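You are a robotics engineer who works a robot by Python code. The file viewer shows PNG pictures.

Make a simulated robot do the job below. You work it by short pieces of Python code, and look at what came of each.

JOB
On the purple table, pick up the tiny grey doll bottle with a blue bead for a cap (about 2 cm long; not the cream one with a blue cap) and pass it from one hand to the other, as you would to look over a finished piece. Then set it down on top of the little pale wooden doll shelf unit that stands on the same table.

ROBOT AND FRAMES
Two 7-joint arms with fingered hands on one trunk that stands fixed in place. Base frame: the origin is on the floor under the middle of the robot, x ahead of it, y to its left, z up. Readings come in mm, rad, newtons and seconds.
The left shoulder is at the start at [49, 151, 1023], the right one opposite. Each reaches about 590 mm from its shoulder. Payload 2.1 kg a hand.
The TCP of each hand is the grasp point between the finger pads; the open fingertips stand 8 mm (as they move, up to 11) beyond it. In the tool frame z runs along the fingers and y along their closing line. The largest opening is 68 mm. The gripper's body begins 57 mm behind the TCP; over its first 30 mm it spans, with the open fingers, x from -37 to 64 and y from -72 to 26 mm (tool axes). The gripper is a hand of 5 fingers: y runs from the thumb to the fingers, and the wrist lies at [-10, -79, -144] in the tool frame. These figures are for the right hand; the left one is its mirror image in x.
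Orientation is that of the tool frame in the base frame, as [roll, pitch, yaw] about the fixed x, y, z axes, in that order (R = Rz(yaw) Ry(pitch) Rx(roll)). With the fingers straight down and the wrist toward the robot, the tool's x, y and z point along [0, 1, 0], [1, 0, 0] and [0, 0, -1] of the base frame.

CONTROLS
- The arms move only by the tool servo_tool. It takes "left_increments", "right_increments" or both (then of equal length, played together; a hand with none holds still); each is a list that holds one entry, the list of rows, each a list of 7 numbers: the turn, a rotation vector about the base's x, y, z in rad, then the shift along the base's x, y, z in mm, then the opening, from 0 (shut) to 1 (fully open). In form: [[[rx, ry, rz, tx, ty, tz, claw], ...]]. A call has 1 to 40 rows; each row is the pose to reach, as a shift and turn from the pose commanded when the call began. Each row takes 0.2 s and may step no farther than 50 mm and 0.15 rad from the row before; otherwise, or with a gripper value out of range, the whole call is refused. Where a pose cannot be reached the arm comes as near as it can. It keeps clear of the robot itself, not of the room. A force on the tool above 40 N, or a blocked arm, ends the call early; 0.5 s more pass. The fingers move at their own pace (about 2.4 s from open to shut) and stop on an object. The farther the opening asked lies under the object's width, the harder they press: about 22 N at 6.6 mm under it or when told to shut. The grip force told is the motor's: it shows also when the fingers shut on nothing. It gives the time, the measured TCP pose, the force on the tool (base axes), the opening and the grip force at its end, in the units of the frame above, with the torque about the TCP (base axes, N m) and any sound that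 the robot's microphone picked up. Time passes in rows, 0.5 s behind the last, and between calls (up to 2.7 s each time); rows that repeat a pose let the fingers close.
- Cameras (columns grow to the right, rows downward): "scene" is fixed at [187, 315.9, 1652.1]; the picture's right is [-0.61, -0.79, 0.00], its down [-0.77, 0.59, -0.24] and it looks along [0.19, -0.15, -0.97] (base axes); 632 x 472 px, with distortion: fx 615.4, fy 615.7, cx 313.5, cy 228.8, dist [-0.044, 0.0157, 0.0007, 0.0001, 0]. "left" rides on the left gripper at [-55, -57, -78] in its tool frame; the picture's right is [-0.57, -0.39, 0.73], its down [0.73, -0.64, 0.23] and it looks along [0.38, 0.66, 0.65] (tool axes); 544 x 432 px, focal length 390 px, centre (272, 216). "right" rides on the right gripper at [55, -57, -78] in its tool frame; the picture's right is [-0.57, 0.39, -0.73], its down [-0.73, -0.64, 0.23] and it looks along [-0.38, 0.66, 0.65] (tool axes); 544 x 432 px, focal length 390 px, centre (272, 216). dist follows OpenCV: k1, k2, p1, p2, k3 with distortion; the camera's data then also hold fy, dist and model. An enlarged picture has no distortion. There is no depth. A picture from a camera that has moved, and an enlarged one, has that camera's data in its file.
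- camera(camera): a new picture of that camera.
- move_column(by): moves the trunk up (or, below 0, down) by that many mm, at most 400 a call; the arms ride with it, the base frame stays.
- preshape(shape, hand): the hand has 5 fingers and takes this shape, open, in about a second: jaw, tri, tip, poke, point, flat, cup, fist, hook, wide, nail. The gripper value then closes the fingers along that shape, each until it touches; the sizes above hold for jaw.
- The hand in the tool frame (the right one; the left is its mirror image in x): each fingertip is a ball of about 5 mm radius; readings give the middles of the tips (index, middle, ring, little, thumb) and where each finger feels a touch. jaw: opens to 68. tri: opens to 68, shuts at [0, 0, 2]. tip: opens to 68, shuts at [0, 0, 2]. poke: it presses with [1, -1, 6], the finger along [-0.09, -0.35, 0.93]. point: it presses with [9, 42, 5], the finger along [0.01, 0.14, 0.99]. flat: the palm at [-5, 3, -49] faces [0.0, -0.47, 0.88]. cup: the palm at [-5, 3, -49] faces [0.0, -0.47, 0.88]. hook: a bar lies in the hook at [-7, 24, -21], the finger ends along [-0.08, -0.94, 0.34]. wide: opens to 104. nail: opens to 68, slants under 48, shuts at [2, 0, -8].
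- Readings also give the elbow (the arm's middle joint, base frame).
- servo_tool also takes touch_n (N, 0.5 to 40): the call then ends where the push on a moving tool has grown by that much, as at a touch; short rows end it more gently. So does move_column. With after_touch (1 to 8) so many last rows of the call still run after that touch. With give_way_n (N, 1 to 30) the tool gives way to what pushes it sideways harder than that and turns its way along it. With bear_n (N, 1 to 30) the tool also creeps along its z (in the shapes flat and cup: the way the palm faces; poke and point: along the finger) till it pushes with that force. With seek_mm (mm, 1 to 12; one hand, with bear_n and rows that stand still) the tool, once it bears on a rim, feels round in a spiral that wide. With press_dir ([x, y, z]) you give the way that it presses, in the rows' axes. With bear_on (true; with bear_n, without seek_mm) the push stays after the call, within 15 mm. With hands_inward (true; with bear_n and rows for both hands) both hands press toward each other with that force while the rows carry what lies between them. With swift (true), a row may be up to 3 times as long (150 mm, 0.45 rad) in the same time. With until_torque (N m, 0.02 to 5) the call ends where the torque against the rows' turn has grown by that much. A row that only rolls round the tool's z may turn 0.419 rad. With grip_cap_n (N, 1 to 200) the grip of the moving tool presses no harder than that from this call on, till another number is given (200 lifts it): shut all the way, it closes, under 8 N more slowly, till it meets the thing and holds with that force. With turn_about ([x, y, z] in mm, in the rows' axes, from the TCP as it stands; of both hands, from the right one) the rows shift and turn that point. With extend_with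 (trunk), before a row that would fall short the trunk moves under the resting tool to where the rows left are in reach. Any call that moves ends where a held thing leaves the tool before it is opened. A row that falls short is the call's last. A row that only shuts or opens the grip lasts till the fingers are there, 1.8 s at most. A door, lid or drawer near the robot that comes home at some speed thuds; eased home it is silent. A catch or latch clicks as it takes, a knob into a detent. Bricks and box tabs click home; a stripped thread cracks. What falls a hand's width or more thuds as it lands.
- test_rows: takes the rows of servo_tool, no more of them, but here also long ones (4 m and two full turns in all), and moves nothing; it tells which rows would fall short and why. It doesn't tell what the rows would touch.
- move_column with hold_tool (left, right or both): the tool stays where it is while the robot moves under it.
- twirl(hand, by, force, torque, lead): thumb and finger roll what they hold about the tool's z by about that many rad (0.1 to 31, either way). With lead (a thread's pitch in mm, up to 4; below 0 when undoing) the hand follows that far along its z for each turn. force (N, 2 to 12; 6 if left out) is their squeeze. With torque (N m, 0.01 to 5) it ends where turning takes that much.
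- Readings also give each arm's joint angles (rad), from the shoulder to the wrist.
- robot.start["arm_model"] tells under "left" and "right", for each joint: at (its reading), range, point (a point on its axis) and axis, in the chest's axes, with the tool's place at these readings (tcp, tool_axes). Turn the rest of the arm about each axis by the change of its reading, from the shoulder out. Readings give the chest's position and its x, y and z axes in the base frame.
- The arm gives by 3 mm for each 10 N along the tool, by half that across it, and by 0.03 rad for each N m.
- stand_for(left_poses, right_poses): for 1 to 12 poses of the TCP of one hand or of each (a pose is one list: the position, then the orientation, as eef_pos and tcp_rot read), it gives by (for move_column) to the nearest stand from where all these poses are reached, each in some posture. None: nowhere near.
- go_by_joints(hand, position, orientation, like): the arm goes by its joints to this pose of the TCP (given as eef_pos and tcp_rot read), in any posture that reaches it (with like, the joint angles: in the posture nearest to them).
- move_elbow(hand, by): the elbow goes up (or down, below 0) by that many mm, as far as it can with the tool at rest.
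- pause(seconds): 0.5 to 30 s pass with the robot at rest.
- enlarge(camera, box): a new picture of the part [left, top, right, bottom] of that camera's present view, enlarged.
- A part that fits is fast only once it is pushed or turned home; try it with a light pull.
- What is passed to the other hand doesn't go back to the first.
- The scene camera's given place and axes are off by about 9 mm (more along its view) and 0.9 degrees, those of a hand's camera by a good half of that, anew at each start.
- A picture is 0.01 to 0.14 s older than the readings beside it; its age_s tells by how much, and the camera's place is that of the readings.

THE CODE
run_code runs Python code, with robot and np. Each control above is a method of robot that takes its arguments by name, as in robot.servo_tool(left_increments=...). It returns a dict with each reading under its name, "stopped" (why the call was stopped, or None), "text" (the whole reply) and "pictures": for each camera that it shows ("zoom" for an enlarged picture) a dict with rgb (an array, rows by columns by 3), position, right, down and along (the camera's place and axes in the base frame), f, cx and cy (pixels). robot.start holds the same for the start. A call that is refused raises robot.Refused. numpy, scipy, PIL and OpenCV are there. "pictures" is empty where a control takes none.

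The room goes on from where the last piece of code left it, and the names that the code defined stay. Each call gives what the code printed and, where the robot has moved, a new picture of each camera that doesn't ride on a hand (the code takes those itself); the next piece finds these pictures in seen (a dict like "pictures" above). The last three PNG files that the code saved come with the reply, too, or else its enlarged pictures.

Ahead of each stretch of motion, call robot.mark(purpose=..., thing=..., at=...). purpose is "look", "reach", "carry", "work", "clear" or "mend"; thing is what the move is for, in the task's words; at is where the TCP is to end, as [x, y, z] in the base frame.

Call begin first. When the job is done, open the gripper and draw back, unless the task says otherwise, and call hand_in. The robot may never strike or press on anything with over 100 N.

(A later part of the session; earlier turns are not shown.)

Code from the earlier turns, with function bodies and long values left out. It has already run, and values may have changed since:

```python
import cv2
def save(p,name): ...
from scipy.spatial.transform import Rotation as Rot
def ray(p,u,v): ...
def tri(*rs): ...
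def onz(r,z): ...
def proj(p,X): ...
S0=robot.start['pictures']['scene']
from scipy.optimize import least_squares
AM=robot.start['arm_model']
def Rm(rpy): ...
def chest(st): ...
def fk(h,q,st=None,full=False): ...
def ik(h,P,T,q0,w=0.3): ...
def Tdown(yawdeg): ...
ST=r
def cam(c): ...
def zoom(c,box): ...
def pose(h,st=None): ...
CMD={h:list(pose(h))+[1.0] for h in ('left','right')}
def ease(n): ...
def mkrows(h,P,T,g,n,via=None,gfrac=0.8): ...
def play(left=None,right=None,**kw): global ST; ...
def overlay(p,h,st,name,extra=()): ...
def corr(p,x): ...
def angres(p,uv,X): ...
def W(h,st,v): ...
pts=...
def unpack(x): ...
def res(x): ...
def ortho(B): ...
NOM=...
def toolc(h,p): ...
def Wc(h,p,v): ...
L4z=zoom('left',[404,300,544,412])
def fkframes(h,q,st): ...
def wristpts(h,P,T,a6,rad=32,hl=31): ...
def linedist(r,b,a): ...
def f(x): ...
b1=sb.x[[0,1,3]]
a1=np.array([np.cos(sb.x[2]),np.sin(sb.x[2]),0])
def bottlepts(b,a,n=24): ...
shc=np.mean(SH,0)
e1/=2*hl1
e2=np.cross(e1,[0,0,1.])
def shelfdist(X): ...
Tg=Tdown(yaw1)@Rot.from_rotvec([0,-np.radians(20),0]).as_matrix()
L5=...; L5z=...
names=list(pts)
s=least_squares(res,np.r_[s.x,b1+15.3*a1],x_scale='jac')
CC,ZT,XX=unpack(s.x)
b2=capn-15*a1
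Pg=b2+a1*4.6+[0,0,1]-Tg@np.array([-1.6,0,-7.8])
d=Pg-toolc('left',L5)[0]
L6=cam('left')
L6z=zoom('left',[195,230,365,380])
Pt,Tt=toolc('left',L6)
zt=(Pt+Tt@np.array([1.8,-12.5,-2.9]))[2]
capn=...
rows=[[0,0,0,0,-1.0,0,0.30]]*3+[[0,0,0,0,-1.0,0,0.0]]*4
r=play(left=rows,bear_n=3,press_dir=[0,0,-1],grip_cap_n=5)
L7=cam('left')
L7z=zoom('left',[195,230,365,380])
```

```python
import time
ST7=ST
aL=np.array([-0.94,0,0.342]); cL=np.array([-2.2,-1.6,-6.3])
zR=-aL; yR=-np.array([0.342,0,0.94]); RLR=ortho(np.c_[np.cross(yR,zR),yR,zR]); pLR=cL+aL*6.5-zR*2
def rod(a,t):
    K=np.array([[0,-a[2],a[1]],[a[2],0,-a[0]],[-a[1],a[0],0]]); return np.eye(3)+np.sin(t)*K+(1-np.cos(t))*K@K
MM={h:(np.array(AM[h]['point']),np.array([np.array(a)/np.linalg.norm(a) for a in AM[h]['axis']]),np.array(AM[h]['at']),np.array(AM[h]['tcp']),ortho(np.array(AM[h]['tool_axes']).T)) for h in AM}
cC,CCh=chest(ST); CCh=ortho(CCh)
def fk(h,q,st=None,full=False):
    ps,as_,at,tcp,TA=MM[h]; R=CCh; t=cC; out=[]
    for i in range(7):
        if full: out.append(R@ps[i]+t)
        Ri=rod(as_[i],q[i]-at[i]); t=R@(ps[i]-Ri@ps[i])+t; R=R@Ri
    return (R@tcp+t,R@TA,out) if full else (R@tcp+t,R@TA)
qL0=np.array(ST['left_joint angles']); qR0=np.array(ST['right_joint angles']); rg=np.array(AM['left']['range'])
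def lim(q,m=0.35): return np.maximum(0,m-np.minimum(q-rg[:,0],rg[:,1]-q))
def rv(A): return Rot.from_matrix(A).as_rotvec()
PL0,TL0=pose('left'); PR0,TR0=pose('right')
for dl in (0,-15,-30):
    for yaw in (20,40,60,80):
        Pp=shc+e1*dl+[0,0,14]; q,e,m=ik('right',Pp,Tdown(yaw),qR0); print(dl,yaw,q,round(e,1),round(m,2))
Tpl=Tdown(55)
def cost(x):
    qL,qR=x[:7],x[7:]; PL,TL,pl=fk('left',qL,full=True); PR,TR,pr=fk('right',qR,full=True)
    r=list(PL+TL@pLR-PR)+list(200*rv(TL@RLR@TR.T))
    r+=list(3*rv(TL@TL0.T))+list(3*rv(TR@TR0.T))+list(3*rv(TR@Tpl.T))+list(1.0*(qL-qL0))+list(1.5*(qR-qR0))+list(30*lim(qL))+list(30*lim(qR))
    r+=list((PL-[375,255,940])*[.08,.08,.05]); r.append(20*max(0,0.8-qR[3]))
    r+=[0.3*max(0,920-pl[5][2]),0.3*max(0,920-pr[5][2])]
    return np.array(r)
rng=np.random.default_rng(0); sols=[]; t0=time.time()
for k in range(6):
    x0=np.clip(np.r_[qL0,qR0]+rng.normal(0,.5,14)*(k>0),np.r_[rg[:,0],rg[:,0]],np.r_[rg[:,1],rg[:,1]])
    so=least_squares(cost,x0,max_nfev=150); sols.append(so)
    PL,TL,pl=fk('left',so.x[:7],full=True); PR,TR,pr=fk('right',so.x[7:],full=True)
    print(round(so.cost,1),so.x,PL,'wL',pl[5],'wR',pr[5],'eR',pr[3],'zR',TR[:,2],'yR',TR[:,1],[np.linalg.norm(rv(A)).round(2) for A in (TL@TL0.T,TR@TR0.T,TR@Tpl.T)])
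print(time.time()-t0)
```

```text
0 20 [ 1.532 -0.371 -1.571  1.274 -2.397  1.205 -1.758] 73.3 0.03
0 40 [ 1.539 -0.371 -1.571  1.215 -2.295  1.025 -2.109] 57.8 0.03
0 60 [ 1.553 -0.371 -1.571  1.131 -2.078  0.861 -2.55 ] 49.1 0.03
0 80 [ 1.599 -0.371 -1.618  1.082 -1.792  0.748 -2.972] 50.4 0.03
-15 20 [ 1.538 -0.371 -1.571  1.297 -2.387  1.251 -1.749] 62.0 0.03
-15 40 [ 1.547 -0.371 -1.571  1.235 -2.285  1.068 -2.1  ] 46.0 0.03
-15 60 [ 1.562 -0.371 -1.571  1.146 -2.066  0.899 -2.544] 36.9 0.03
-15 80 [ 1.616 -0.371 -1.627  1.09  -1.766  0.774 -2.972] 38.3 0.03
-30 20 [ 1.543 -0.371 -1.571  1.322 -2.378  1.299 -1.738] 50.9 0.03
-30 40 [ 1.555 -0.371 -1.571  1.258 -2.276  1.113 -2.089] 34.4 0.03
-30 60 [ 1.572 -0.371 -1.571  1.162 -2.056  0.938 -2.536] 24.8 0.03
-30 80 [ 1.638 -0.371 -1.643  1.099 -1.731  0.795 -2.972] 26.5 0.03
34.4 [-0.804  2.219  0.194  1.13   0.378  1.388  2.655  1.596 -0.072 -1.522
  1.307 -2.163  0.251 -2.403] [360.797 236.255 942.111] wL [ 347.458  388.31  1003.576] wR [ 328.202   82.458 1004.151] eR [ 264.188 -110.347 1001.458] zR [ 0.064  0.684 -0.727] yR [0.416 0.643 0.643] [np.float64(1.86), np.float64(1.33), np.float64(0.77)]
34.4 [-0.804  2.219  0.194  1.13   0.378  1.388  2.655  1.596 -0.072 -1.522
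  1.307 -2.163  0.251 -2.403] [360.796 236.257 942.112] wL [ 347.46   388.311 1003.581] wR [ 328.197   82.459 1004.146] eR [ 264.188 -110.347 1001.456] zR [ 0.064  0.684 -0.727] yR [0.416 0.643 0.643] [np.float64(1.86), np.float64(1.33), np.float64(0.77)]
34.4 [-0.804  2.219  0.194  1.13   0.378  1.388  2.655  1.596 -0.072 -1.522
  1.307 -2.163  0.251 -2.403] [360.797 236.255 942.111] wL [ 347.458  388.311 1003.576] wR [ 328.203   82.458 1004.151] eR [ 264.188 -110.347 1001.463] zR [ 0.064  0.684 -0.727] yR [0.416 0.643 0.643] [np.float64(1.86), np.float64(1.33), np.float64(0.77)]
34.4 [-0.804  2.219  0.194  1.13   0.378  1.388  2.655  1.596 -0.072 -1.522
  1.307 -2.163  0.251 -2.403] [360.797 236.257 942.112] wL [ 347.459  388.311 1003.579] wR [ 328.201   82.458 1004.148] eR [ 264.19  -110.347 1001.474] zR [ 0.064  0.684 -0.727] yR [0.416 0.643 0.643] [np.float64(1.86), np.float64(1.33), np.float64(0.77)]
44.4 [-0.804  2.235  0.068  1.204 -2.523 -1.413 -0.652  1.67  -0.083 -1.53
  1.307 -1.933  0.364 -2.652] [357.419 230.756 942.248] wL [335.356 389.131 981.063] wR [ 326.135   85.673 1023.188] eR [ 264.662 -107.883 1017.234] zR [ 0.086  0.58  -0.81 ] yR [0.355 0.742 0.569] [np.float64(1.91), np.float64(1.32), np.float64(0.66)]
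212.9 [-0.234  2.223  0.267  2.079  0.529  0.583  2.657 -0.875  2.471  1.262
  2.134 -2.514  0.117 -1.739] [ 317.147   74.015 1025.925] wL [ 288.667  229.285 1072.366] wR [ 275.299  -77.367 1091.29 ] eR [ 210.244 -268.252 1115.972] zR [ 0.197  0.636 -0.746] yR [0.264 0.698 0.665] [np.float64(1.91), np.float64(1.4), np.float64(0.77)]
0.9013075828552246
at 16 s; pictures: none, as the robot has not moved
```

```python
def rpy(T): return [float(x) for x in Rot.from_matrix(T).as_euler('xyz')]
for dl in (0,-25):
    for yaw in (40,60):
        Pp=shc+e1*dl+[0,0,14]; print(dl,yaw,robot.stand_for(right_poses=[[float(x) for x in Pp]+rpy(Tdown(yaw))])['text'])
def Ry(g): return rod([0,1,0],np.radians(g))
for gam in (-35,-25,25,35,45):
  for dl in (-10,-25):
    best=[]
    for yaw in range(-20,140,10):
        Pp=shc+e1*dl+[0,0,14]; q,e,m=ik('right',Pp,Tdown(yaw)@Ry(-gam),qR0); best.append((round(e,1),-round(m,2),yaw,q))
    best.sort(key=lambda t:t[:3]); print(gam,dl,best[0])
```

```text
0 40 by: None
0 60 by: None
-25 40 by: None
-25 60 by: None
-35 -10 (np.float64(8.1), np.float64(-0.03), 30, array([ 1.468, -0.371, -1.571,  1.053, -2.103,  0.701, -1.878]))
-35 -25 (np.float64(0.0), np.float64(-0.06), 30, array([ 1.361, -0.344, -1.432,  1.123, -2.228,  0.83 , -1.935]))
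-25 -10 (np.float64(20.3), np.float64(-0.03), 30, array([ 1.502, -0.371, -1.571,  1.124, -2.192,  0.843, -1.852]))
-25 -25 (np.float64(7.5), np.float64(-0.03), 40, array([ 1.525, -0.371, -1.571,  1.059, -1.963,  0.791, -2.164]))
25 -10 (np.float64(35.6), np.float64(-0.03), 90, array([ 1.605, -0.371, -1.674,  1.24 , -2.198,  0.776, -2.972]))
25 -25 (np.float64(23.5), np.float64(-0.03), 90, array([ 1.62 , -0.371, -1.676,  1.258, -2.174,  0.811, -2.972]))
35 -10 (np.float64(29.4), np.float64(-0.03), 100, array([ 1.669, -0.371, -1.79 ,  1.29 , -2.307,  0.648, -2.972]))
35 -25 (np.float64(17.5), np.float64(-0.03), 100, array([ 1.698, -0.371, -1.801,  1.313, -2.267,  0.672, -2.972]))
45 -10 (np.float64(20.1), np.float64(-0.03), 110, array([ 1.699, -0.371, -1.882,  1.305, -2.464,  0.503, -2.972]))
45 -25 (np.float64(8.5), np.float64(-0.03), 110, array([ 1.737, -0.371, -1.897,  1.336, -2.416,  0.523, -2.972]))
at 16 s; pictures: scene
```

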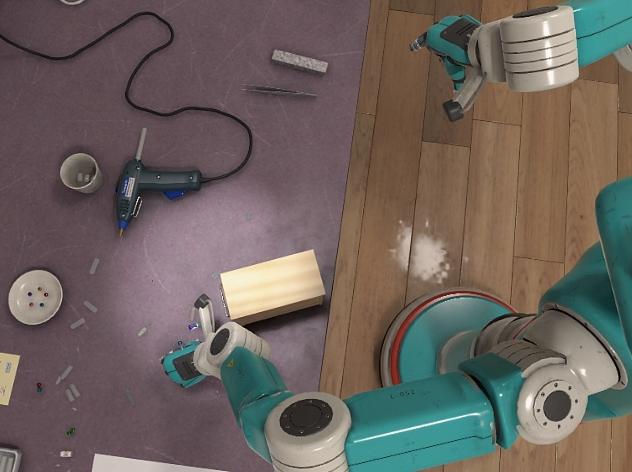

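```python
save(zoom('left',[60,150,360,432]),'a.png'); L7b=zoom('left',[60,150,360,432]); overlay(L7b,[],ST,'a.png')
R7b=zoom('right',[180,150,480,432]); overlay(R7b,[],ST,'b.png')
h7=zoom('scene',[400,10,480,80]); overlay(h7,[],ST,'c.png')
for gam in (-30,-35,-40,-45):
  for dl in (-15,-25,-35):
    yaw={-30:44,-35:41,-40:38,-45:36}[gam]
    Pp=shc+e1*dl+e2*2+[0,0,14]; T=Tdown(yaw)@Ry(-gam)
    q,e,m=ik('right',Pp,T,qR0)
    t=robot.test_rows(right_increments=[mkrows('right',Pp,T,1.0,14)])
    print(gam,dl,Pp+T@np.array([-10,-79,-144]),round(e,1),q,t['text'].split('\n')[0][:250])
```

```text
-30 -15 [316.46  155.959 974.958] 13.1 [ 1.508 -0.371 -1.571  0.968 -1.761  0.69  -2.377] right hand would fall short: row 14 (row 14: joint 2 at its end (1 is at the shoulder); short by 10.0 mm and 0.035 rad; no clear posture reaches the last pose from here; it does with the tool turned by [0.244, 0.017, -0.087] rad about the base axes; 
-30 -25 [312.65  146.713 974.958] 4.5 [ 1.515 -0.371 -1.57   0.967 -1.743  0.712 -2.389] every row is in reach
-30 -35 [308.84  137.467 974.958] 0.0 [ 1.372 -0.354 -1.362  1.025 -1.974  0.869 -2.417] every row is in reach
-35 -15 [317.196 148.513 967.472] 7.9 [ 1.488 -0.371 -1.571  0.946 -1.733  0.645 -2.341] every row is in reach
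-35 -25 [313.386 139.267 967.472] 0.0 [ 1.396 -0.371 -1.422  0.956 -1.875  0.759 -2.38 ] every row is in reach
-35 -35 [309.576 130.021 967.472] 0.0 [ 1.335 -0.316 -1.353  1.073 -1.992  0.825 -2.338] every row is in reach
-40 -15 [316.706 141.246 959.133] 2.5 [ 1.463 -0.371 -1.57   0.925 -1.71   0.594 -2.306] every row is in reach
-40 -25 [312.897 132.    959.133] 0.0 [ 1.303 -0.341 -1.333  1.013 -1.985  0.761 -2.32 ] every row is in reach
-40 -35 [309.087 122.754 959.133] 0.0 [ 1.295 -0.279 -1.346  1.121 -2.02   0.775 -2.255] every row is in reach
-45 -15 [317.351 134.326 950.003] 0.0 [ 1.284 -0.371 -1.326  0.93  -1.922  0.682 -2.348] every row is in reach
-45 -25 [313.541 125.08  950.003] 0.0 [ 1.259 -0.308 -1.319  1.049 -1.991  0.71  -2.279] every row is in reach
-45 -35 [309.731 115.835 950.003] 0.0 [ 1.251 -0.249 -1.331  1.153 -2.029  0.724 -2.215] every row is in reach
at 16 s; pictures: scene, a.png, b.png, c.png
```

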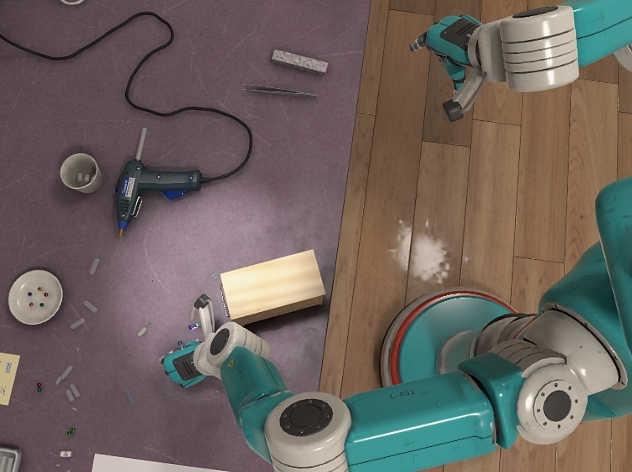

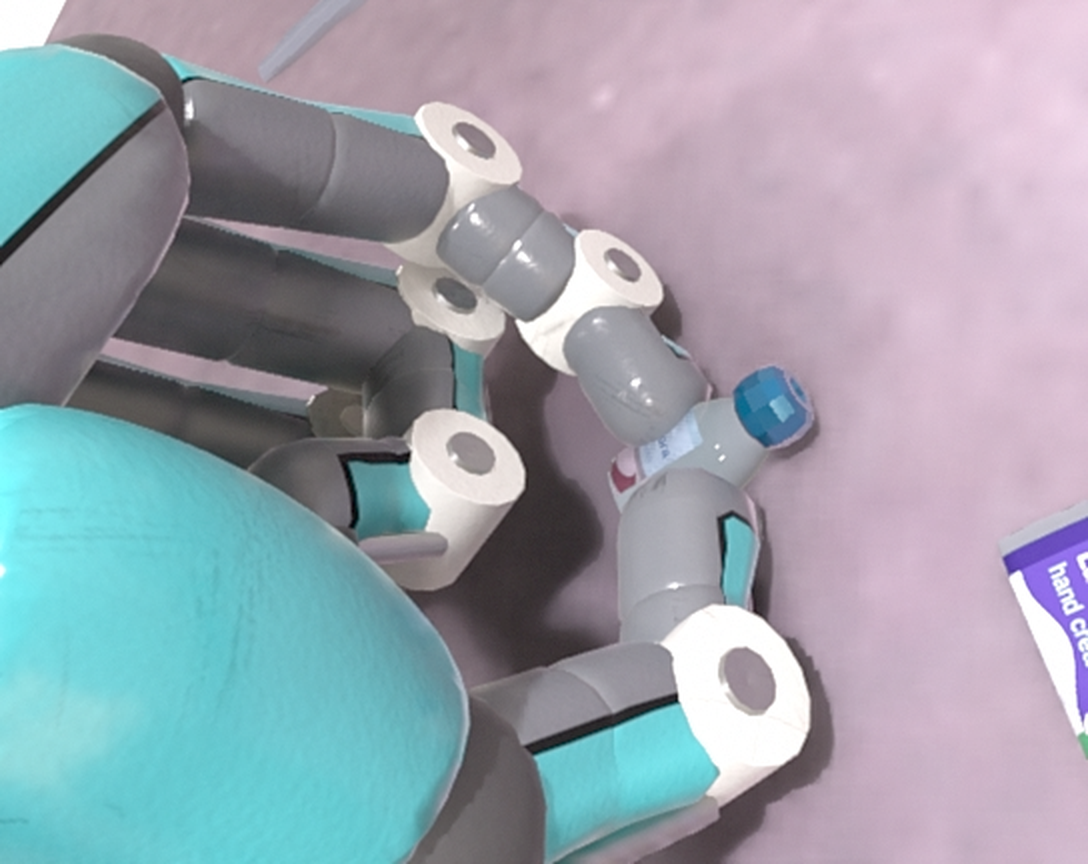

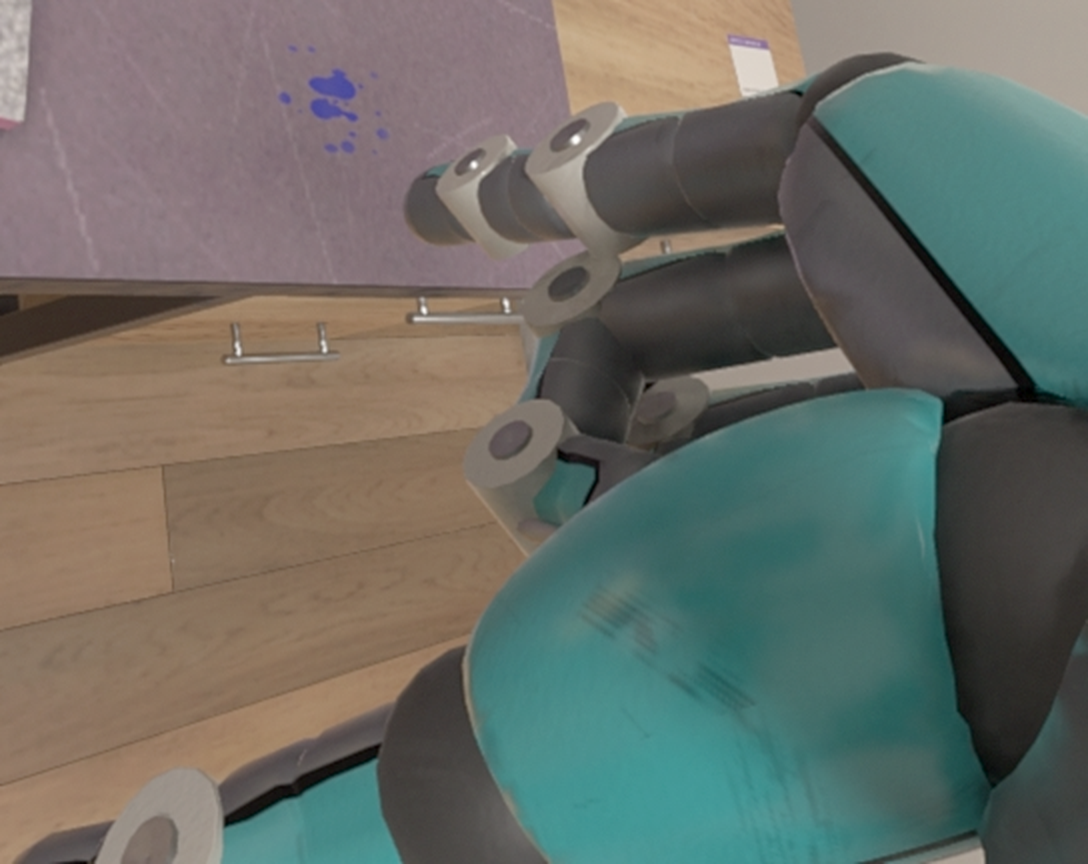

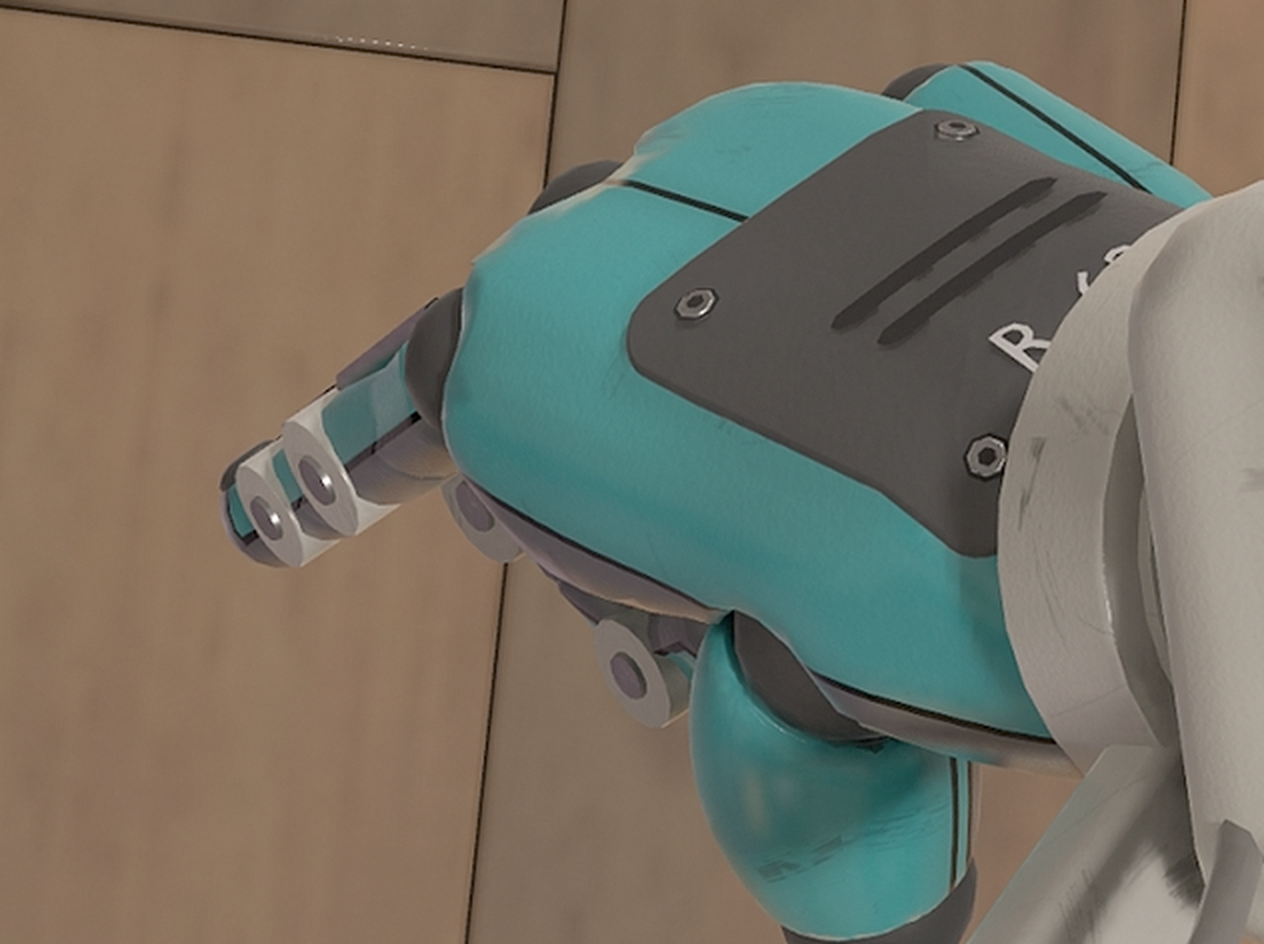

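```python
def totool(h,p,C=None):
    q=corr(p,CC[h[0]] if C is None else C); P,T=toolc(h,p); q=dict(q)
    q['position']=T.T@(q['position']-P)
    for k in ('right','down','along'): q[k]=T.T@q[k]
    return q
def onx(r,x): o,d=r; return o+d*(x-o[0])/d[0]
pt=totool('left',L7b)
for nm,uv,x in (('iPIP',(474,141),-11),('iDIP',(623,264),-9.5),('tIP',(748,681),-9),('mPIP',(455,294),0),('mDIP',(470,453),0),('itip',(640,385),-3.2),('ttip',(685,535),-1.7),('iMCP',(110,130),-8),('tMCP',(450,790),-4)):
    print(nm,onx(ray(pt,uv[0]/2,uv[1]/2),x))
PR,TR=toolc('right',R7b)
for nm,a_,b_ in (('iPIP',(569,138),(316,481)),('iDIP',(470,163),(266,519)),('mPIP',(568,285),(474,505)),('mDIP',(511,439),(627,676))):
    X,e=tri(ray(corr(R7b,CC['r']),a_[0]/2,a_[1]/2),ray(corr(h7,CC['s']),b_[0]/2,b_[1]/2)); print(nm,TR.T@(X-PR),e,onx(ray(totool('right',R7b),a_[0]/2,a_[1]/2),{'iPIP':9.5,'iDIP':7,'mPIP':0,'mDIP':0}[nm]))
```

```text
iPIP [-11.     24.288 -23.148]
iDIP [ -9.5    14.156 -10.158]
tIP [ -9.    -25.08  -15.928]
mPIP [  0.     17.175 -20.858]
mDIP [  0.     -0.55  -24.233]
itip [-3.2    6.174 -7.291]
ttip [-1.7   -8.288 -7.868]
iMCP [ -8.     17.302 -51.477]
tMCP [ -4.    -27.492 -35.052]
iPIP [  6.774  31.746 -20.487] [0.28, 0.28] [  9.5    26.453 -24.06 ]
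iDIP [ 4.205 37.349 -4.483] [0.19, 0.19] [ 7.    32.03  -8.773]
mPIP [ -4.015  23.807 -16.451] [0.43, 0.43] [  0.     17.909 -21.068]
mDIP [ -3.692   4.503 -17.15 ] [0.6, 0.6] [ -0.      0.056 -21.529]
at 16 s; pictures: none, as the robot has not moved
```

```python
def chain(ps,r):
    ps=np.array(ps,float); out=[]
    for a_,b_ in zip(ps[:-1],ps[1:]):
        for t in np.linspace(0,1,max(2,int(np.linalg.norm(b_-a_)/1.5))): out.append(np.r_[a_+(b_-a_)*t,r])
    return np.array(out)
def curled(sx):
    m=np.array([sx,1,1.])
    return {'mid':chain(np.array([(-7,18,-48),(-7.5,20,-19),(-7,2,-20),(-6,-3,-31)])*m,6),'ring':chain(np.array([(-20,14,-54),(-19,15,-24),(-17,1,-25),(-16,-3,-36)])*m,6),
      'lit':chain(np.array([(-32,9,-58),(-30,9,-31),(-26,-2,-32),(-24,-5,-41)])*m,6),'palm':chain(np.array([(-25,3,-63),(-22,-30,-85),(0,-30,-85),(3,8,-58)])*m,13)}
HL=dict(curled(-1),idx=chain([(-3.2,6,-7.3),(-4,16,-9),(-5.5,26,-21),(-8,17,-51)],5.7),th=chain([(-1.7,-9,-8),(-3,-26,-14),(-4,-28,-35),(-4,-20,-60)],6),cam=chain([(-55,-57,-78),(0,-50,-100)],12))
def HR(o=8): return dict(curled(1),idx=chain([(0,o,2),(1,o+6,-5),(3,17+o*.4,-20),(8,17,-51)],5.7),th=chain([(0,-o,2),(1,-o-10,-11),(3,-25,-35),(4,-20,-60)],6),cam=chain([(55,-57,-78),(0,-50,-100)],12))
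def clear(R,p,o,HLm=None):
    out=[]
    for kr,A in HR(o).items():
        Ap=A[:,:3]@R.T+p
        for kl,B in (HLm or HL).items():
            D=np.linalg.norm(Ap[:,None]-B[None,:,:3],axis=2)-A[:,3,None]-B[None,:,3]; out.append((round(float(D.min()),1),'R'+kr+'-L'+kl))
    return sorted(out)[:4]
def rel(phi,gam,ds):
    R=rod(aL/np.linalg.norm(aL),np.radians(phi))@ortho(np.c_[np.cross(yR,zR),yR,zR])@Ry(-gam)
    return R,cL+aL*ds-R[:,2]*2
for gam in (-30,-40):
  for phi in (-20,-10,0,10,20):
    R,p=rel(phi,gam,7); print(gam,phi,clear(R,p,7),clear(R,p,12)[:2], 'wrist',p+R@[-10,-79,-144])
for gam in (-35,-40,-45):
    T=Tdown(0)@Ry(-gam); print(gam,{k:round(float((((A[:,:3]-[0,0,2])@T.T)[:,2]-A[:,3]).min()+12),1) for k,A in HR(7).items()})
```

```text
-30 -20 [(-1.6, 'Ridx-Lidx'), (0.4, 'Rth-Lth'), (2.0, 'Ridx-Lth'), (2.5, 'Rth-Lidx')] [(1.0, 'Ridx-Lidx'), (3.4, 'Rth-Lth')] wrist [-87.971  48.116 133.623]
-30 -10 [(-0.8, 'Ridx-Lidx'), (1.1, 'Rth-Lth'), (1.3, 'Ridx-Lth'), (1.9, 'Rth-Lidx')] [(2.1, 'Ridx-Lidx'), (4.4, 'Rth-Lth')] wrist [-91.453  65.101 124.051]
-30 0 [(0.1, 'Ridx-Lidx'), (0.6, 'Ridx-Lth'), (1.2, 'Rth-Lidx'), (1.8, 'Rth-Lth')] [(3.2, 'Ridx-Lidx'), (3.5, 'Ridx-Lth')] wrist [-95.891  80.06  111.854]
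-30 10 [(-0.2, 'Ridx-Lth'), (0.5, 'Rth-Lidx'), (0.9, 'Ridx-Lidx'), (2.4, 'Rth-Lth')] [(2.5, 'Ridx-Lth'), (3.9, 'Rth-Lidx')] wrist [-101.149   92.538   97.4  ]
-30 20 [(-0.9, 'Ridx-Lth'), (-0.3, 'Rth-Lidx'), (1.6, 'Ridx-Lidx'), (3.0, 'Rth-Lth')] [(1.4, 'Ridx-Lth'), (2.8, 'Rth-Lidx')] wrist [-107.069  102.155   81.13 ]
-40 -20 [(-1.6, 'Ridx-Lidx'), (0.4, 'Rth-Lth'), (2.0, 'Ridx-Lth'), (2.5, 'Rth-Lidx')] [(1.0, 'Ridx-Lidx'), (3.4, 'Rth-Lth')] wrist [-70.59   66.766 134.523]
-40 -10 [(-0.8, 'Ridx-Lidx'), (1.1, 'Rth-Lth'), (1.3, 'Ridx-Lth'), (1.9, 'Rth-Lidx')] [(2.1, 'Ridx-Lidx'), (4.4, 'Rth-Lth')] wrist [-75.215  84.647 121.811]
-40 0 [(0.1, 'Ridx-Lidx'), (0.6, 'Ridx-Lth'), (1.2, 'Rth-Lidx'), (1.8, 'Rth-Lth')] [(3.2, 'Ridx-Lidx'), (3.5, 'Ridx-Lth')] wrist [-80.831  99.907 106.375]
-40 10 [(-0.2, 'Ridx-Lth'), (0.5, 'Rth-Lidx'), (0.9, 'Ridx-Lidx'), (2.4, 'Rth-Lth')] [(2.5, 'Ridx-Lth'), (3.9, 'Rth-Lidx')] wrist [-87.268 112.084  88.683]
-40 20 [(-0.9, 'Ridx-Lth'), (-0.3, 'Rth-Lidx'), (1.6, 'Ridx-Lidx'), (3.0, 'Rth-Lth')] [(1.4, 'Ridx-Lth'), (2.8, 'Rth-Lidx')] wrist [-94.33  120.805  69.272]
-35 {'mid': 18.9, 'ring': 16.4, 'lit': 15.8, 'palm': 37.9, 'idx': 6.3, 'th': 6.0, 'cam': 83.6}
-40 {'mid': 17.3, 'ring': 13.7, 'lit': 12.0, 'palm': 32.7, 'idx': 6.3, 'th': 6.0, 'cam': 78.1}
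-45 {'mid': 15.5, 'ring': 10.9, 'lit': 8.1, 'palm': 27.3, 'idx': 6.3, 'th': 6.0, 'cam': 72.1}
at 16 s; pictures: none, as the robot has not moved
```

```python
RLR,pLR=rel(0,-40,7); Tpl=Tdown(38)@Ry(40)
def cost(x):
    qL,qR=x[:7],x[7:]; PL,TL,pl=fk('left',qL,full=True); PR,TR,pr=fk('right',qR,full=True)
    r=list(PL+TL@pLR-PR)+list(200*rv(TL@RLR@TR.T))
    r+=list(3*rv(TL@TL0.T))+list(3*rv(TR@TR0.T))+list(3*rv(TR@Tpl.T))+list(1.0*(qL-qL0))+list(1.5*(qR-qR0))+list(30*lim(qL))+list(30*lim(qR))
    r+=list((PL-[375,250,925])*[.08,.08,.05]); r.append(20*max(0,0.8-qR[3]))
    r+=[0.3*max(0,930-pl[5][2]),0.3*max(0,920-pr[5][2]),20*max(0,.5-abs(qR[5])),20*max(0,.5-abs(qL[5]))]
    return np.array(r)
sols=[]
for k in range(8):
    x0=np.clip(np.r_[qL0,qR0]+rng.normal(0,.5,14)*(k>0),np.r_[rg[:,0],rg[:,0]],np.r_[rg[:,1],rg[:,1]])
    so=least_squares(cost,x0,max_nfev=150); sols.append(so)
    PL,TL,pl=fk('left',so.x[:7],full=True); PR,TR,pr=fk('right',so.x[7:],full=True)
    print(round(so.cost,1),so.x,PL,'wL',pl[5],'wR',pr[5],'cap',TL@aL,'yR',TR[:,1],[float(np.linalg.norm(rv(A)).round(2)) for A in (TL@TL0.T,TR@TR0.T,TR@Tpl.T)])
```

```text
280.6 [-0.492  2.114 -0.246  2.186 -2.178 -1.836  2.9    2.608  0.178 -1.892
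  2.261 -2.651  0.299 -2.781] [ 244.93   147.712 1017.746] wL [222.884 281.208 924.101] wR [ 185.021   13.088 1095.515] cap [-0.582 -0.752 -0.31 ] yR [-0.684  0.662 -0.307] [2.8, 2.69, 2.57]
74.7 [-0.813  1.867  0.955  1.505  2.533 -1.228 -0.134  1.327 -0.084 -1.468
  1.01   0.378  0.713  1.28 ] [339.028 219.491 956.352] wL [ 328.22   342.443 1065.17 ] wR [364.196  58.576 919.695] cap [-0.374 -0.846  0.381] yR [0.284 0.287 0.915] [1.92, 1.93, 1.22]
59.9 [ 0.742  0.917 -0.314  1.211  2.529 -1.703  0.528  1.411 -0.07  -1.096
  1.204 -1.406  0.862 -2.676] [324.767 198.457 956.565] wL [347.443 360.404 938.285] wR [ 364.147   52.18  1026.588] cap [ 0.146 -0.274  0.951] yR [0.674 0.731 0.107] [2.24, 1.31, 0.36]
56.6 [ 1.335  1.099 -1.382  0.999 -0.124  1.687  2.658  1.512 -0.016 -1.371
  1.437 -1.839  0.487 -2.665] [329.735 217.958 939.196] wL [357.696 380.097 941.613] wR [ 319.792   70.201 1016.091] cap [-0.458 -0.295  0.839] yR [0.466 0.725 0.508] [2.37, 1.31, 0.64]
59.9 [ 0.742  0.917 -0.315  1.211  2.529 -1.703  0.528  1.411 -0.07  -1.096
  1.204 -1.406  0.862 -2.676] [324.767 198.458 956.564] wL [347.444 360.405 938.286] wR [ 364.144   52.181 1026.588] cap [ 0.146 -0.274  0.951] yR [0.674 0.731 0.107] [2.24, 1.31, 0.36]
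293.2 [-0.915  2.03   1.211  1.534  2.905 -1.858 -0.411  2.647 -0.266 -1.842
  2.251 -2.748  1.54  -0.292] [ 241.399  182.268 1030.702] wL [ 349.313  281.634 1105.246] wR [ 125.66    61.991 1038.038] cap [-0.811 -0.136  0.57 ] yR [0.567 0.102 0.818] [2.86, 1.22, 1.07]
59.9 [ 0.742  0.917 -0.315  1.211  2.529 -1.703  0.528  1.411 -0.07  -1.096
  1.204 -1.406  0.862 -2.676] [324.767 198.458 956.563] wL [347.444 360.405 938.286] wR [ 364.143   52.18  1026.588] cap [ 0.146 -0.274  0.951] yR [0.674 0.731 0.107] [2.24, 1.31, 0.36]
54.9 [-0.822  2.211  0.267  1.151  0.368  1.677  2.568  1.317 -0.025 -1.149
  1.477 -1.798  0.487 -2.665] [319.699 220.801 970.225] wL [ 352.625  378.555 1003.484] wR [ 322.266   59.135 1011.444] cap [-0.27  -0.489  0.829] yR [0.589 0.598 0.544] [2.22, 1.41, 0.62]
at 16 s; pictures: none, as the robot has not moved
```

```python
def cost(x,H):
    qL,qR=x[:7],x[7:]; PL,TL,pl=fk('left',qL,full=True); PR,TR,pr=fk('right',qR,full=True)
    r=list(PL+TL@pLR-PR)+list(200*rv(TL@RLR@TR.T))
    r+=list(3*rv(TL@TL0.T))+list(3*rv(TR@TR0.T))+list(3*rv(TR@Tpl.T))+list(1.0*(qL-qL0))+list(1.5*(qR-qR0))+list(30*lim(qL,.28))+list(30*lim(qR,.28))
    r+=list((PL-H)*[.3,.3,.2]); r.append(20*max(0,0.8-qR[3])); r.append(20*max(0,0.8-qL[3]))
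    r+=[0.3*max(0,930-pl[5][2]),0.3*max(0,920-pr[5][2]),20*max(0,.45-abs(qR[5]))]
    return np.array(r)
cands=[]
for H in ([350,250,930],[360,255,920],[375,250,925]):
    so=least_squares(cost,sols[-1].x,args=(np.array(H),),max_nfev=200)
    PL,TL,pl=fk('left',so.x[:7],full=True); PR,TR,pr=fk('right',so.x[7:],full=True); cands.append((PL,TL,PR,TR,so.x))
    print(round(so.cost,1),so.x,PL,'wL',pl[5],'wR',pr[5],'cap',TL@aL,'yR',TR[:,1],[float(np.linalg.norm(rv(A)).round(2)) for A in (TL@TL0.T,TR@TR0.T,TR@Tpl.T)],'cams',PL+TL@NOM['left'][0],PR+TR@NOM['right'][0])
    rl=mkrows('left',PL,TL,0.0,22,via=[345,440,900]); rr=mkrows('right',PR-35*TR[:,2],TR,0.25,22)
    print(robot.test_rows(left_increments=[rl],right_increments=[rr])['text'])
```

```text
73.3 [-0.95   2.291  0.194  0.94   0.507  1.756  1.853  1.187 -0.096 -1.228
  1.469 -2.511  0.275 -2.736] [337.672 243.317 942.156] wL [359.838 397.056 996.459] wR [297.554  83.365 969.036] cap [-0.766 -0.437  0.472] yR [0.2   0.541 0.817] [2.44, 1.55, 1.1] cams [ 301.726  323.108 1010.707] [252.541 165.54  952.878]
every row is in reach
left fingertips at the last pose, as now bent (base frame): [[341.0, 243.0, 949.0], [356.0, 269.0, 958.0], [363.0, 276.0, 953.0], [370.0, 281.0, 950.0], [334.0, 254.0, 946.0]]
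right fingertips at the last pose, as now bent (base frame): [[331.0, 237.0, 1003.0], [322.0, 187.0, 988.0], [330.0, 180.0, 989.0], [337.0, 173.0, 991.0], [315.0, 195.0, 940.0]]
95.5 [-0.979  2.297  0.188  0.909  0.549  1.756  1.741  1.208 -0.1   -1.276
  1.425 -2.588  0.199 -2.739] [343.449 246.052 937.17 ] wL [359.709 400.22  992.34 ] wR [300.341  86.308 961.128] cap [-0.812 -0.434  0.39 ] yR [0.111 0.548 0.829] [2.47, 1.6, 1.19] cams [ 300.356  326.372 1000.808] [257.441 168.351 939.483]
every row is in reach
left fingertips at the last pose, as now bent (base frame): [[346.0, 246.0, 945.0], [360.0, 272.0, 955.0], [367.0, 279.0, 951.0], [374.0, 284.0, 948.0], [340.0, 257.0, 940.0]]
right fingertips at the last pose, as now bent (base frame): [[330.0, 240.0, 997.0], [323.0, 190.0, 982.0], [331.0, 183.0, 984.0], [337.0, 176.0, 987.0], [321.0, 197.0, 934.0]]
112.3 [-0.998  2.313  0.234  0.873  0.575  1.75   1.704  1.274 -0.073 -1.311
  1.408 -2.593  0.157 -2.742] [355.001 240.27  943.938] wL [367.193 395.275 997.796] wR [309.237  81.07  966.915] cap [-0.844 -0.425  0.328] yR [0.044 0.562 0.826] [2.5, 1.64, 1.27] cams [ 307.045  321.732 1002.437] [268.672 162.87  940.397]
every row is in reach
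left fingertips at the last pose, as now bent (base frame): [[356.0, 241.0, 951.0], [370.0, 266.0, 963.0], [378.0, 274.0, 959.0], [385.0, 278.0, 957.0], [351.0, 251.0, 946.0]]
right fingertips at the last pose, as now bent (base frame): [[337.0, 235.0, 1003.0], [330.0, 185.0, 988.0], [338.0, 178.0, 991.0], [344.0, 171.0, 994.0], [333.0, 191.0, 940.0]]
at 16 s; pictures: scene
```

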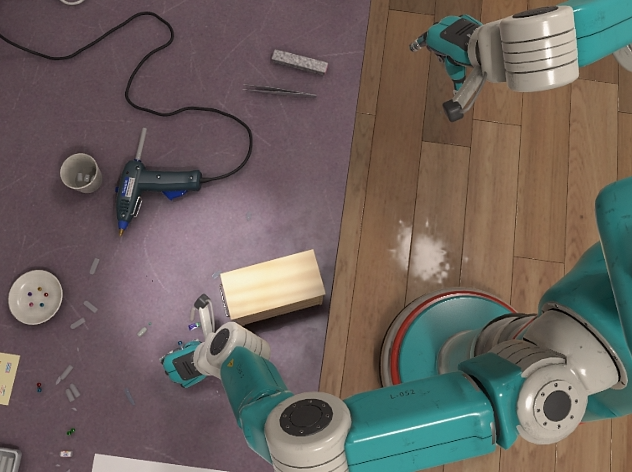

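```python
PLh,TLh,PRh,TRh,qh=cands[0]
robot.mark(purpose='carry',thing='tiny grey doll bottle, to pass it to the other hand',at=[float(x) for x in PLh])
rows=[[0,0,0,0,0,z,0.0] for z in (4,11,19,27,35)]
r=play(left=rows); print(r['text'])
L8=cam('left'); L8z=zoom('left',[215,255,325,345]); overlay(L8z,[],ST,'c.png')
```

```text
time_s: 17.1
left_eef_pos: [338.0, 441.1, 780.3]
left_tcp_rot: [3.139, 0.342, 3.016]
left_wrist_force: [0.6, 0.1, 0.8]
left_torque: [0.0, 0.0, -0.01]
left_grip_width: 2.7
left_grip_force: 2.5
left_shape: nail
left_fingertips: [[-2.8, 4.7, -7.1], [6.3, -1.9, -35.4], [16.2, -4.1, -41.1], [23.5, -4.6, -45.2], [-1.4, -8.5, -7.9]]
left_touch: [[-0.6, 1.4, -5.0], -, -, -, [-0.3, -6.0, -5.3]]
left_joint angles: [-0.735, 1.834, 0.162, 1.613, 0.757, -0.792, 2.386]
left_elbow: [111.3, 362.7, 1042.4]
right_eef_pos: [366.6, 17.0, 1047.2]
right_tcp_rot: [-3.139, 0.002, 1.573]
right_wrist_force: [-0.5, 0.8, 0.1]
right_torque: [0.01, 0.0, 0.0]
right_grip_width: 64.9
right_grip_force: 0.1
right_shape: tip
right_fingertips: [[-0.2, 37.8, 1.8], [-5.9, -3.3, -30.8], [-16.0, -3.2, -35.6], [-23.9, -4.7, -41.3], [-0.6, -38.6, 0.8]]
right_joint angles: [2.032, 0.216, -1.192, 1.607, -1.88, 1.874, -1.859]
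right_elbow: [251.8, -176.4, 1102.4]
left joints allow a turn about the tool's z of: [0.873, -1.047]
trunk travel left (down, up): [-264.0, 640.0]
chest position: [33.0, 1.7, 1025.0]
chest axes: [[0.9913, -0.0003, -0.1316], [0.0, 1.0, -0.0021], [0.1316, 0.0021, 0.9913]]
at 17 s; pictures: scene, c.png
```

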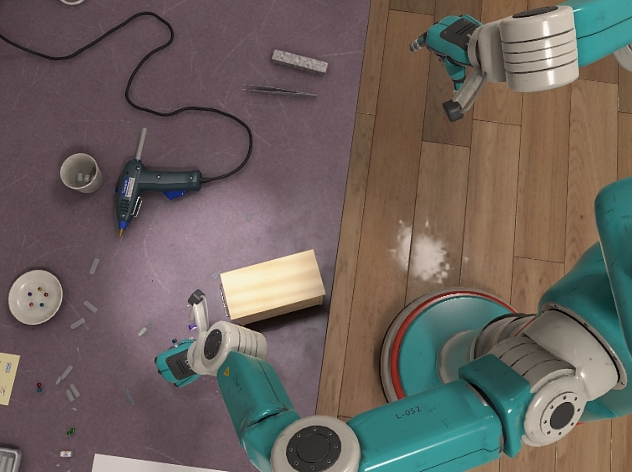

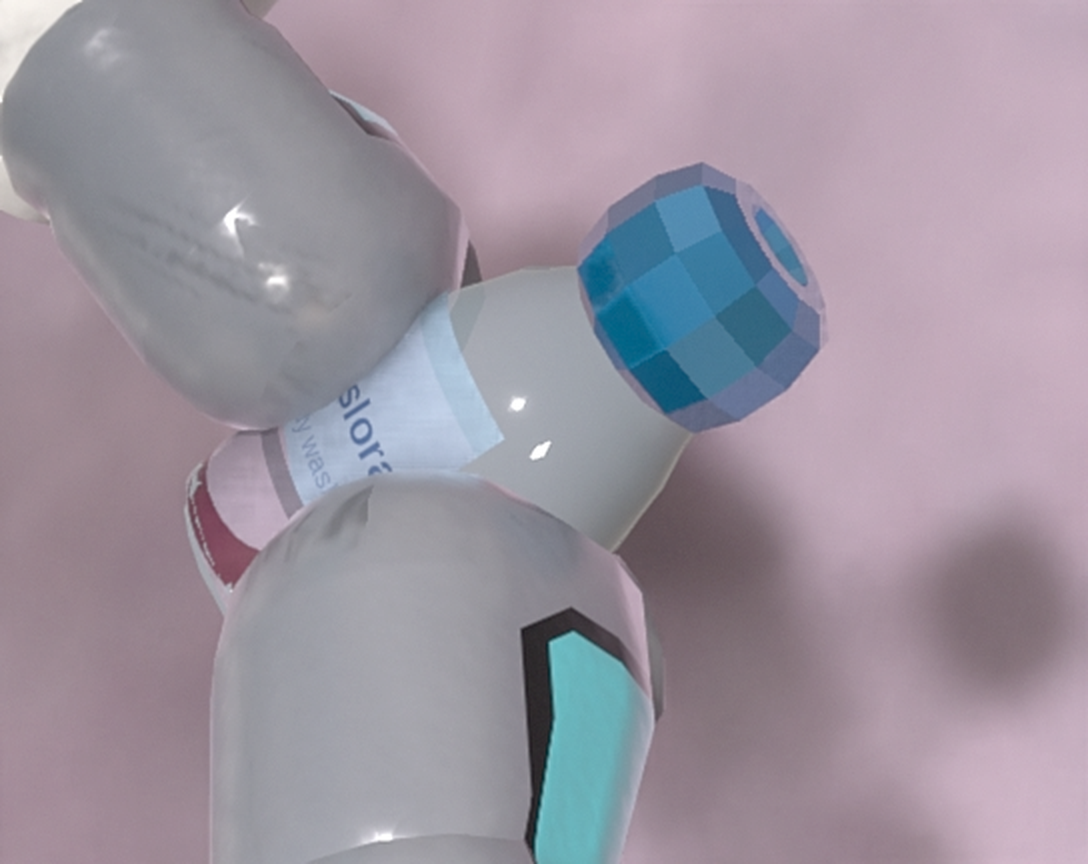

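```python
def capc(p):
    im=np.asarray(p['rgb']).astype(int); m=((im[...,2]-im[...,0])>45).astype(np.uint8)
    n,lab,st_,cen=cv2.connectedComponentsWithStats(m); k=1+np.argmax(st_[1:,4]); return cen[k],st_[k]
L9z=zoom('left',[215,255,325,345]); print(capc(L8z),capc(L9z))
CMD['left'][0]=np.array(ST['left_eef_pos'],float)
rl=mkrows('left',PLh,TLh,0.0,25,via=[352,445,965]); rr=mkrows('right',PRh-32*TRh[:,2],TRh,0.25,25)
q=np.array(ST['left_joint angles']); allL=np.vstack(list(HL.values()))
for e,e2_ in zip(rl,rr):
    Pp=CMD['left'][0]+e[3:6]; Tp=Rot.from_rotvec(e[:3]).as_matrix()@CMD['left'][1]
    Pr=CMD['right'][0]+e2_[3:6]; Tr=Rot.from_rotvec(e2_[:3]).as_matrix()@CMD['right'][1]
    q,er,_=ik('left',Pp,Tp,q)
    print(Pp.round(),q.round(2),round(er,1),(shelfdist(Pp+Tp@[10,-79,-144])[0]-42).round(),(shelfdist(allL[:,:3]@Tp.T+Pp)-allL[:,3]).min().round(),clear(Tp.T@Tr,Tp.T@(Pr-Pp),5+34*e2_[6])[0])
print(robot.test_rows(left_increments=[rl],right_increments=[rr])['text'])
```

```text
(array([346.771, 151.604]), array([ 289,   92,  119,  116, 9078], dtype=int32)) (array([346.688, 151.514]), array([ 289,   91,  118,  117, 9039], dtype=int32))
[339. 441. 788.] [-0.65  1.8   0.12  1.61  0.77 -0.75  2.29] 0.0 54.0 42.0 (370.3, 'Rcam-Lcam')
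[339. 441. 798.] [-0.47  1.77 -0.02  1.62  0.79 -0.71  2.19] 0.0 65.0 50.0 (361.5, 'Rcam-Lcam')
[340. 440. 808.] [-0.31  1.83 -0.22  1.63  0.84 -0.59  2.16] 0.0 78.0 57.0 (351.8, 'Rcam-Lcam')
[341. 439. 819.] [-0.22  1.9  -0.35  1.63  0.89 -0.45  2.12] 0.0 91.0 57.0 (341.7, 'Rcam-Lcam')
[342. 438. 830.] [-0.19  1.98 -0.45  1.62  0.97 -0.28  2.07] 0.0 105.0 57.0 (331.3, 'Rcam-Lcam')
[342. 435. 842.] [-0.24  2.08 -0.52  1.6   1.02 -0.07  2.07] 0.0 119.0 58.0 (321.0, 'Rcam-Lcam')
[343. 432. 854.] [-0.28  2.17 -0.59  1.56  1.    0.13  2.12] 0.0 132.0 61.0 (311.1, 'Rcam-Lcam')
[344. 428. 866.] [-0.29  2.21 -0.63  1.52  0.95  0.31  2.16] 0.0 145.0 65.0 (301.7, 'Rcam-Lcam')
[344. 422. 878.] [-0.3   2.22 -0.66  1.47  0.89  0.47  2.18] 0.0 156.0 70.0 (290.9, 'Ridx-Lcam')
[345. 415. 889.] [-0.31  2.22 -0.66  1.4   0.84  0.62  2.19] 0.0 165.0 75.0 (279.8, 'Ridx-Lcam')
[345. 408. 899.] [-0.33  2.21 -0.64  1.33  0.79  0.76  2.19] 0.0 173.0 80.0 (268.7, 'Ridx-Lcam')
[345. 399. 909.] [-0.35  2.19 -0.61  1.26  0.74  0.9   2.18] 0.0 178.0 83.0 (257.7, 'Ridx-Lcam')
[345. 388. 917.] [-0.39  2.18 -0.56  1.19  0.7   1.03  2.17] 0.0 181.0 86.0 (246.4, 'Ridx-Lcam')
[345. 377. 924.] [-0.44  2.16 -0.49  1.12  0.67  1.15  2.16] 0.0 182.0 89.0 (234.6, 'Ridx-Lcam')
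[344. 365. 930.] [-0.51  2.15 -0.41  1.06  0.65  1.26  2.13] 0.0 180.0 92.0 (213.5, 'Ridx-Lidx')
[344. 352. 935.] [-0.57  2.15 -0.34  1.01  0.64  1.36  2.11] 0.0 177.0 94.0 (188.2, 'Ridx-Lidx')
[343. 339. 939.] [-0.64  2.16 -0.26  0.96  0.64  1.46  2.07] 0.0 172.0 97.0 (163.4, 'Ridx-Lidx')
[343. 325. 942.] [-0.71  2.18 -0.2   0.94  0.64  1.53  2.04] 0.0 165.0 97.0 (139.3, 'Ridx-Lidx')
[342. 312. 943.] [-0.76  2.2  -0.14  0.92  0.64  1.6   2.  ] 0.0 158.0 96.0 (116.0, 'Ridx-Lidx')
[341. 298. 944.] [-0.81  2.23 -0.09  0.91  0.64  1.65  1.96] 0.0 151.0 96.0 (93.7, 'Ridx-Lidx')
[341. 286. 945.] [-0.84  2.25 -0.05  0.91  0.63  1.7   1.92] 0.0 144.0 97.0 (73.2, 'Ridx-Lidx')
[340. 273. 944.] [-0.88  2.28 -0.02  0.92  0.63  1.73  1.89] 0.0 138.0 97.0 (55.1, 'Ridx-Lidx')
[339. 262. 944.] [-0.9   2.3   0.01  0.92  0.63  1.76  1.85] 0.0 132.0 97.0 (39.7, 'Ridx-Lidx')
[338. 252. 943.] [-0.92  2.33  0.04  0.93  0.62  1.78  1.82] 0.0 127.0 96.0 (28.2, 'Ridx-Lidx')
[338. 243. 942.] [-0.94  2.35  0.06  0.94  0.62  1.79  1.8 ] 0.0 123.0 96.0 (21.4, 'Ridx-Lidx')
every row is in reach
left fingertips at the last pose, as now bent (base frame): [[342.0, 245.0, 950.0], [357.0, 270.0, 960.0], [364.0, 277.0, 955.0], [371.0, 282.0, 952.0], [335.0, 255.0, 947.0]]
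right fingertips at the last pose, as now bent (base frame): [[331.0, 239.0, 1001.0], [323.0, 189.0, 986.0], [331.0, 182.0, 988.0], [337.0, 175.0, 989.0], [316.0, 197.0, 939.0]]
at 17 s; pictures: scene, 087_zoom.png
```

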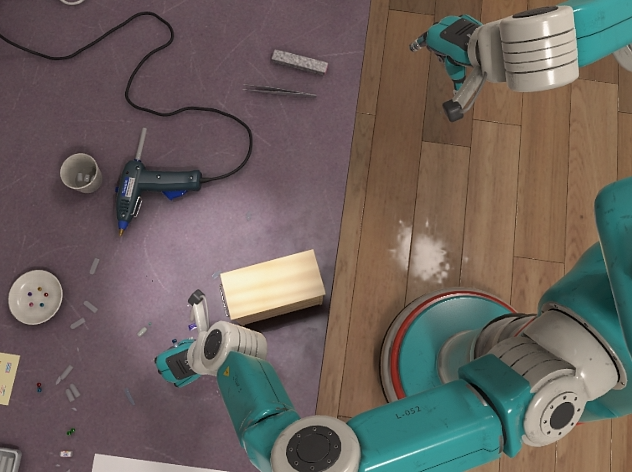

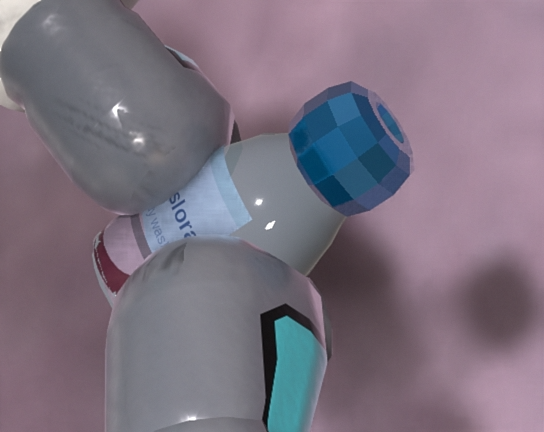

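```python
r=play(left=rl,right=rr); print(r['text'])
def look():
    pl=cam('left'); pr=cam('right'); Pl,Tl=toolc('left',pl); Pr,Tr=toolc('right',pr)
    return pl,pr,Pl,Tl,Pr,Tr
def zat(c,p,X,w):
    u=proj(corr(p,CC[c[0]]),X); W_,H_=(632,472) if c=='scene' else (544,432); hh=w*H_/W_
    u[0]=np.clip(u[0],w,W_-w); u[1]=np.clip(u[1],hh,H_-hh)
    return zoom(c,[u[0]-w,u[1]-hh,u[0]+w,u[1]+hh])
L10,R10,Pl,Tl,Pr,Tr=look(); ST10=ST
mid=(Pl+Tl@cL+Pr)/2
L10z=zat('left',L10,mid,120); R10z=zat('right',R10,mid,110); S10z=zat('scene',S0,mid,45)
overlay(corr(L10z,CC['l']),['left','right'],ST,'a.png'); overlay(corr(R10z,CC['r']),['left','right'],ST,'b.png'); overlay(corr(S10z,CC['s']),['left','right'],ST,'c.png')
```

```text
time_s: 23.2
left_eef_pos: [338.0, 243.5, 944.7]
left_tcp_rot: [2.65, 0.817, 0.336]
left_wrist_force: [-0.3, 0.9, 0.0]
left_torque: [0.04, -0.03, -0.02]
left_grip_width: 3.3
left_grip_force: 2.4
left_shape: nail
left_fingertips: [[-2.8, 3.8, -7.9], [5.8, -2.5, -35.3], [15.7, -3.8, -40.2], [23.7, -5.2, -43.8], [-1.4, -8.5, -7.9]]
left_touch: [[-0.9, 2.1, -4.7], -, -, -, [-2.1, -6.1, -3.8]]
left_joint angles: [-0.885, 2.314, 0.094, 1.0, 0.553, 1.751, 1.822]
left_elbow: [188.7, 309.1, 1083.3]
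right_eef_pos: [323.5, 216.8, 969.5]
right_tcp_rot: [2.185, -0.054, 2.864]
right_wrist_force: [0.4, 0.9, 0.7]
right_torque: [0.02, 0.0, -0.01]
right_grip_width: 15.2
right_grip_force: 0.0
right_shape: tip
right_fingertips: [[0.1, 13.6, 3.1], [-5.9, -3.3, -30.8], [-15.9, -5.4, -37.6], [-23.7, -5.6, -40.4], [0.3, -14.0, 1.8]]
right_joint angles: [1.349, 0.079, -1.354, 1.702, -2.866, 0.314, -2.161]
right_elbow: [259.2, -142.3, 952.7]
left joints allow a turn about the tool's z of: [0.175, -1.222]
right joints allow a turn about the tool's z of: [0.349, -1.92]
trunk travel left (down, up): [-264.0, 640.0]
chest position: [33.5, 1.8, 1025.3]
chest axes: [[0.9912, -0.0003, -0.132], [0.0, 1.0, -0.0022], [0.132, 0.0022, 0.9912]]
left 0 [144.615 325.218] 42.88986081595609
left 4 [175.163 420.918] 46.26434499494054
right 0 [289.561  53.826] 43.95475302585059
right 4 [379.222 157.836] 36.418873472670725
left 0 [244.906 243.33 ] 33.88863056495314
left 4 [170.278 212.842] 33.386620770368445
right 0 [384.189 119.801] 39.40963131518342
right 4 [290.028 304.555] 46.80404142283805
left 0 [204.893 237.818] 30.250704315834778
left 4 [185.94  308.447] 30.15603468638181
right 0 [348.439 205.688] 31.3741023302262
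right 4 [449.844 208.335] 30.390151444778255
at 23 s; pictures: scene, a.png, b.png, c.png
```

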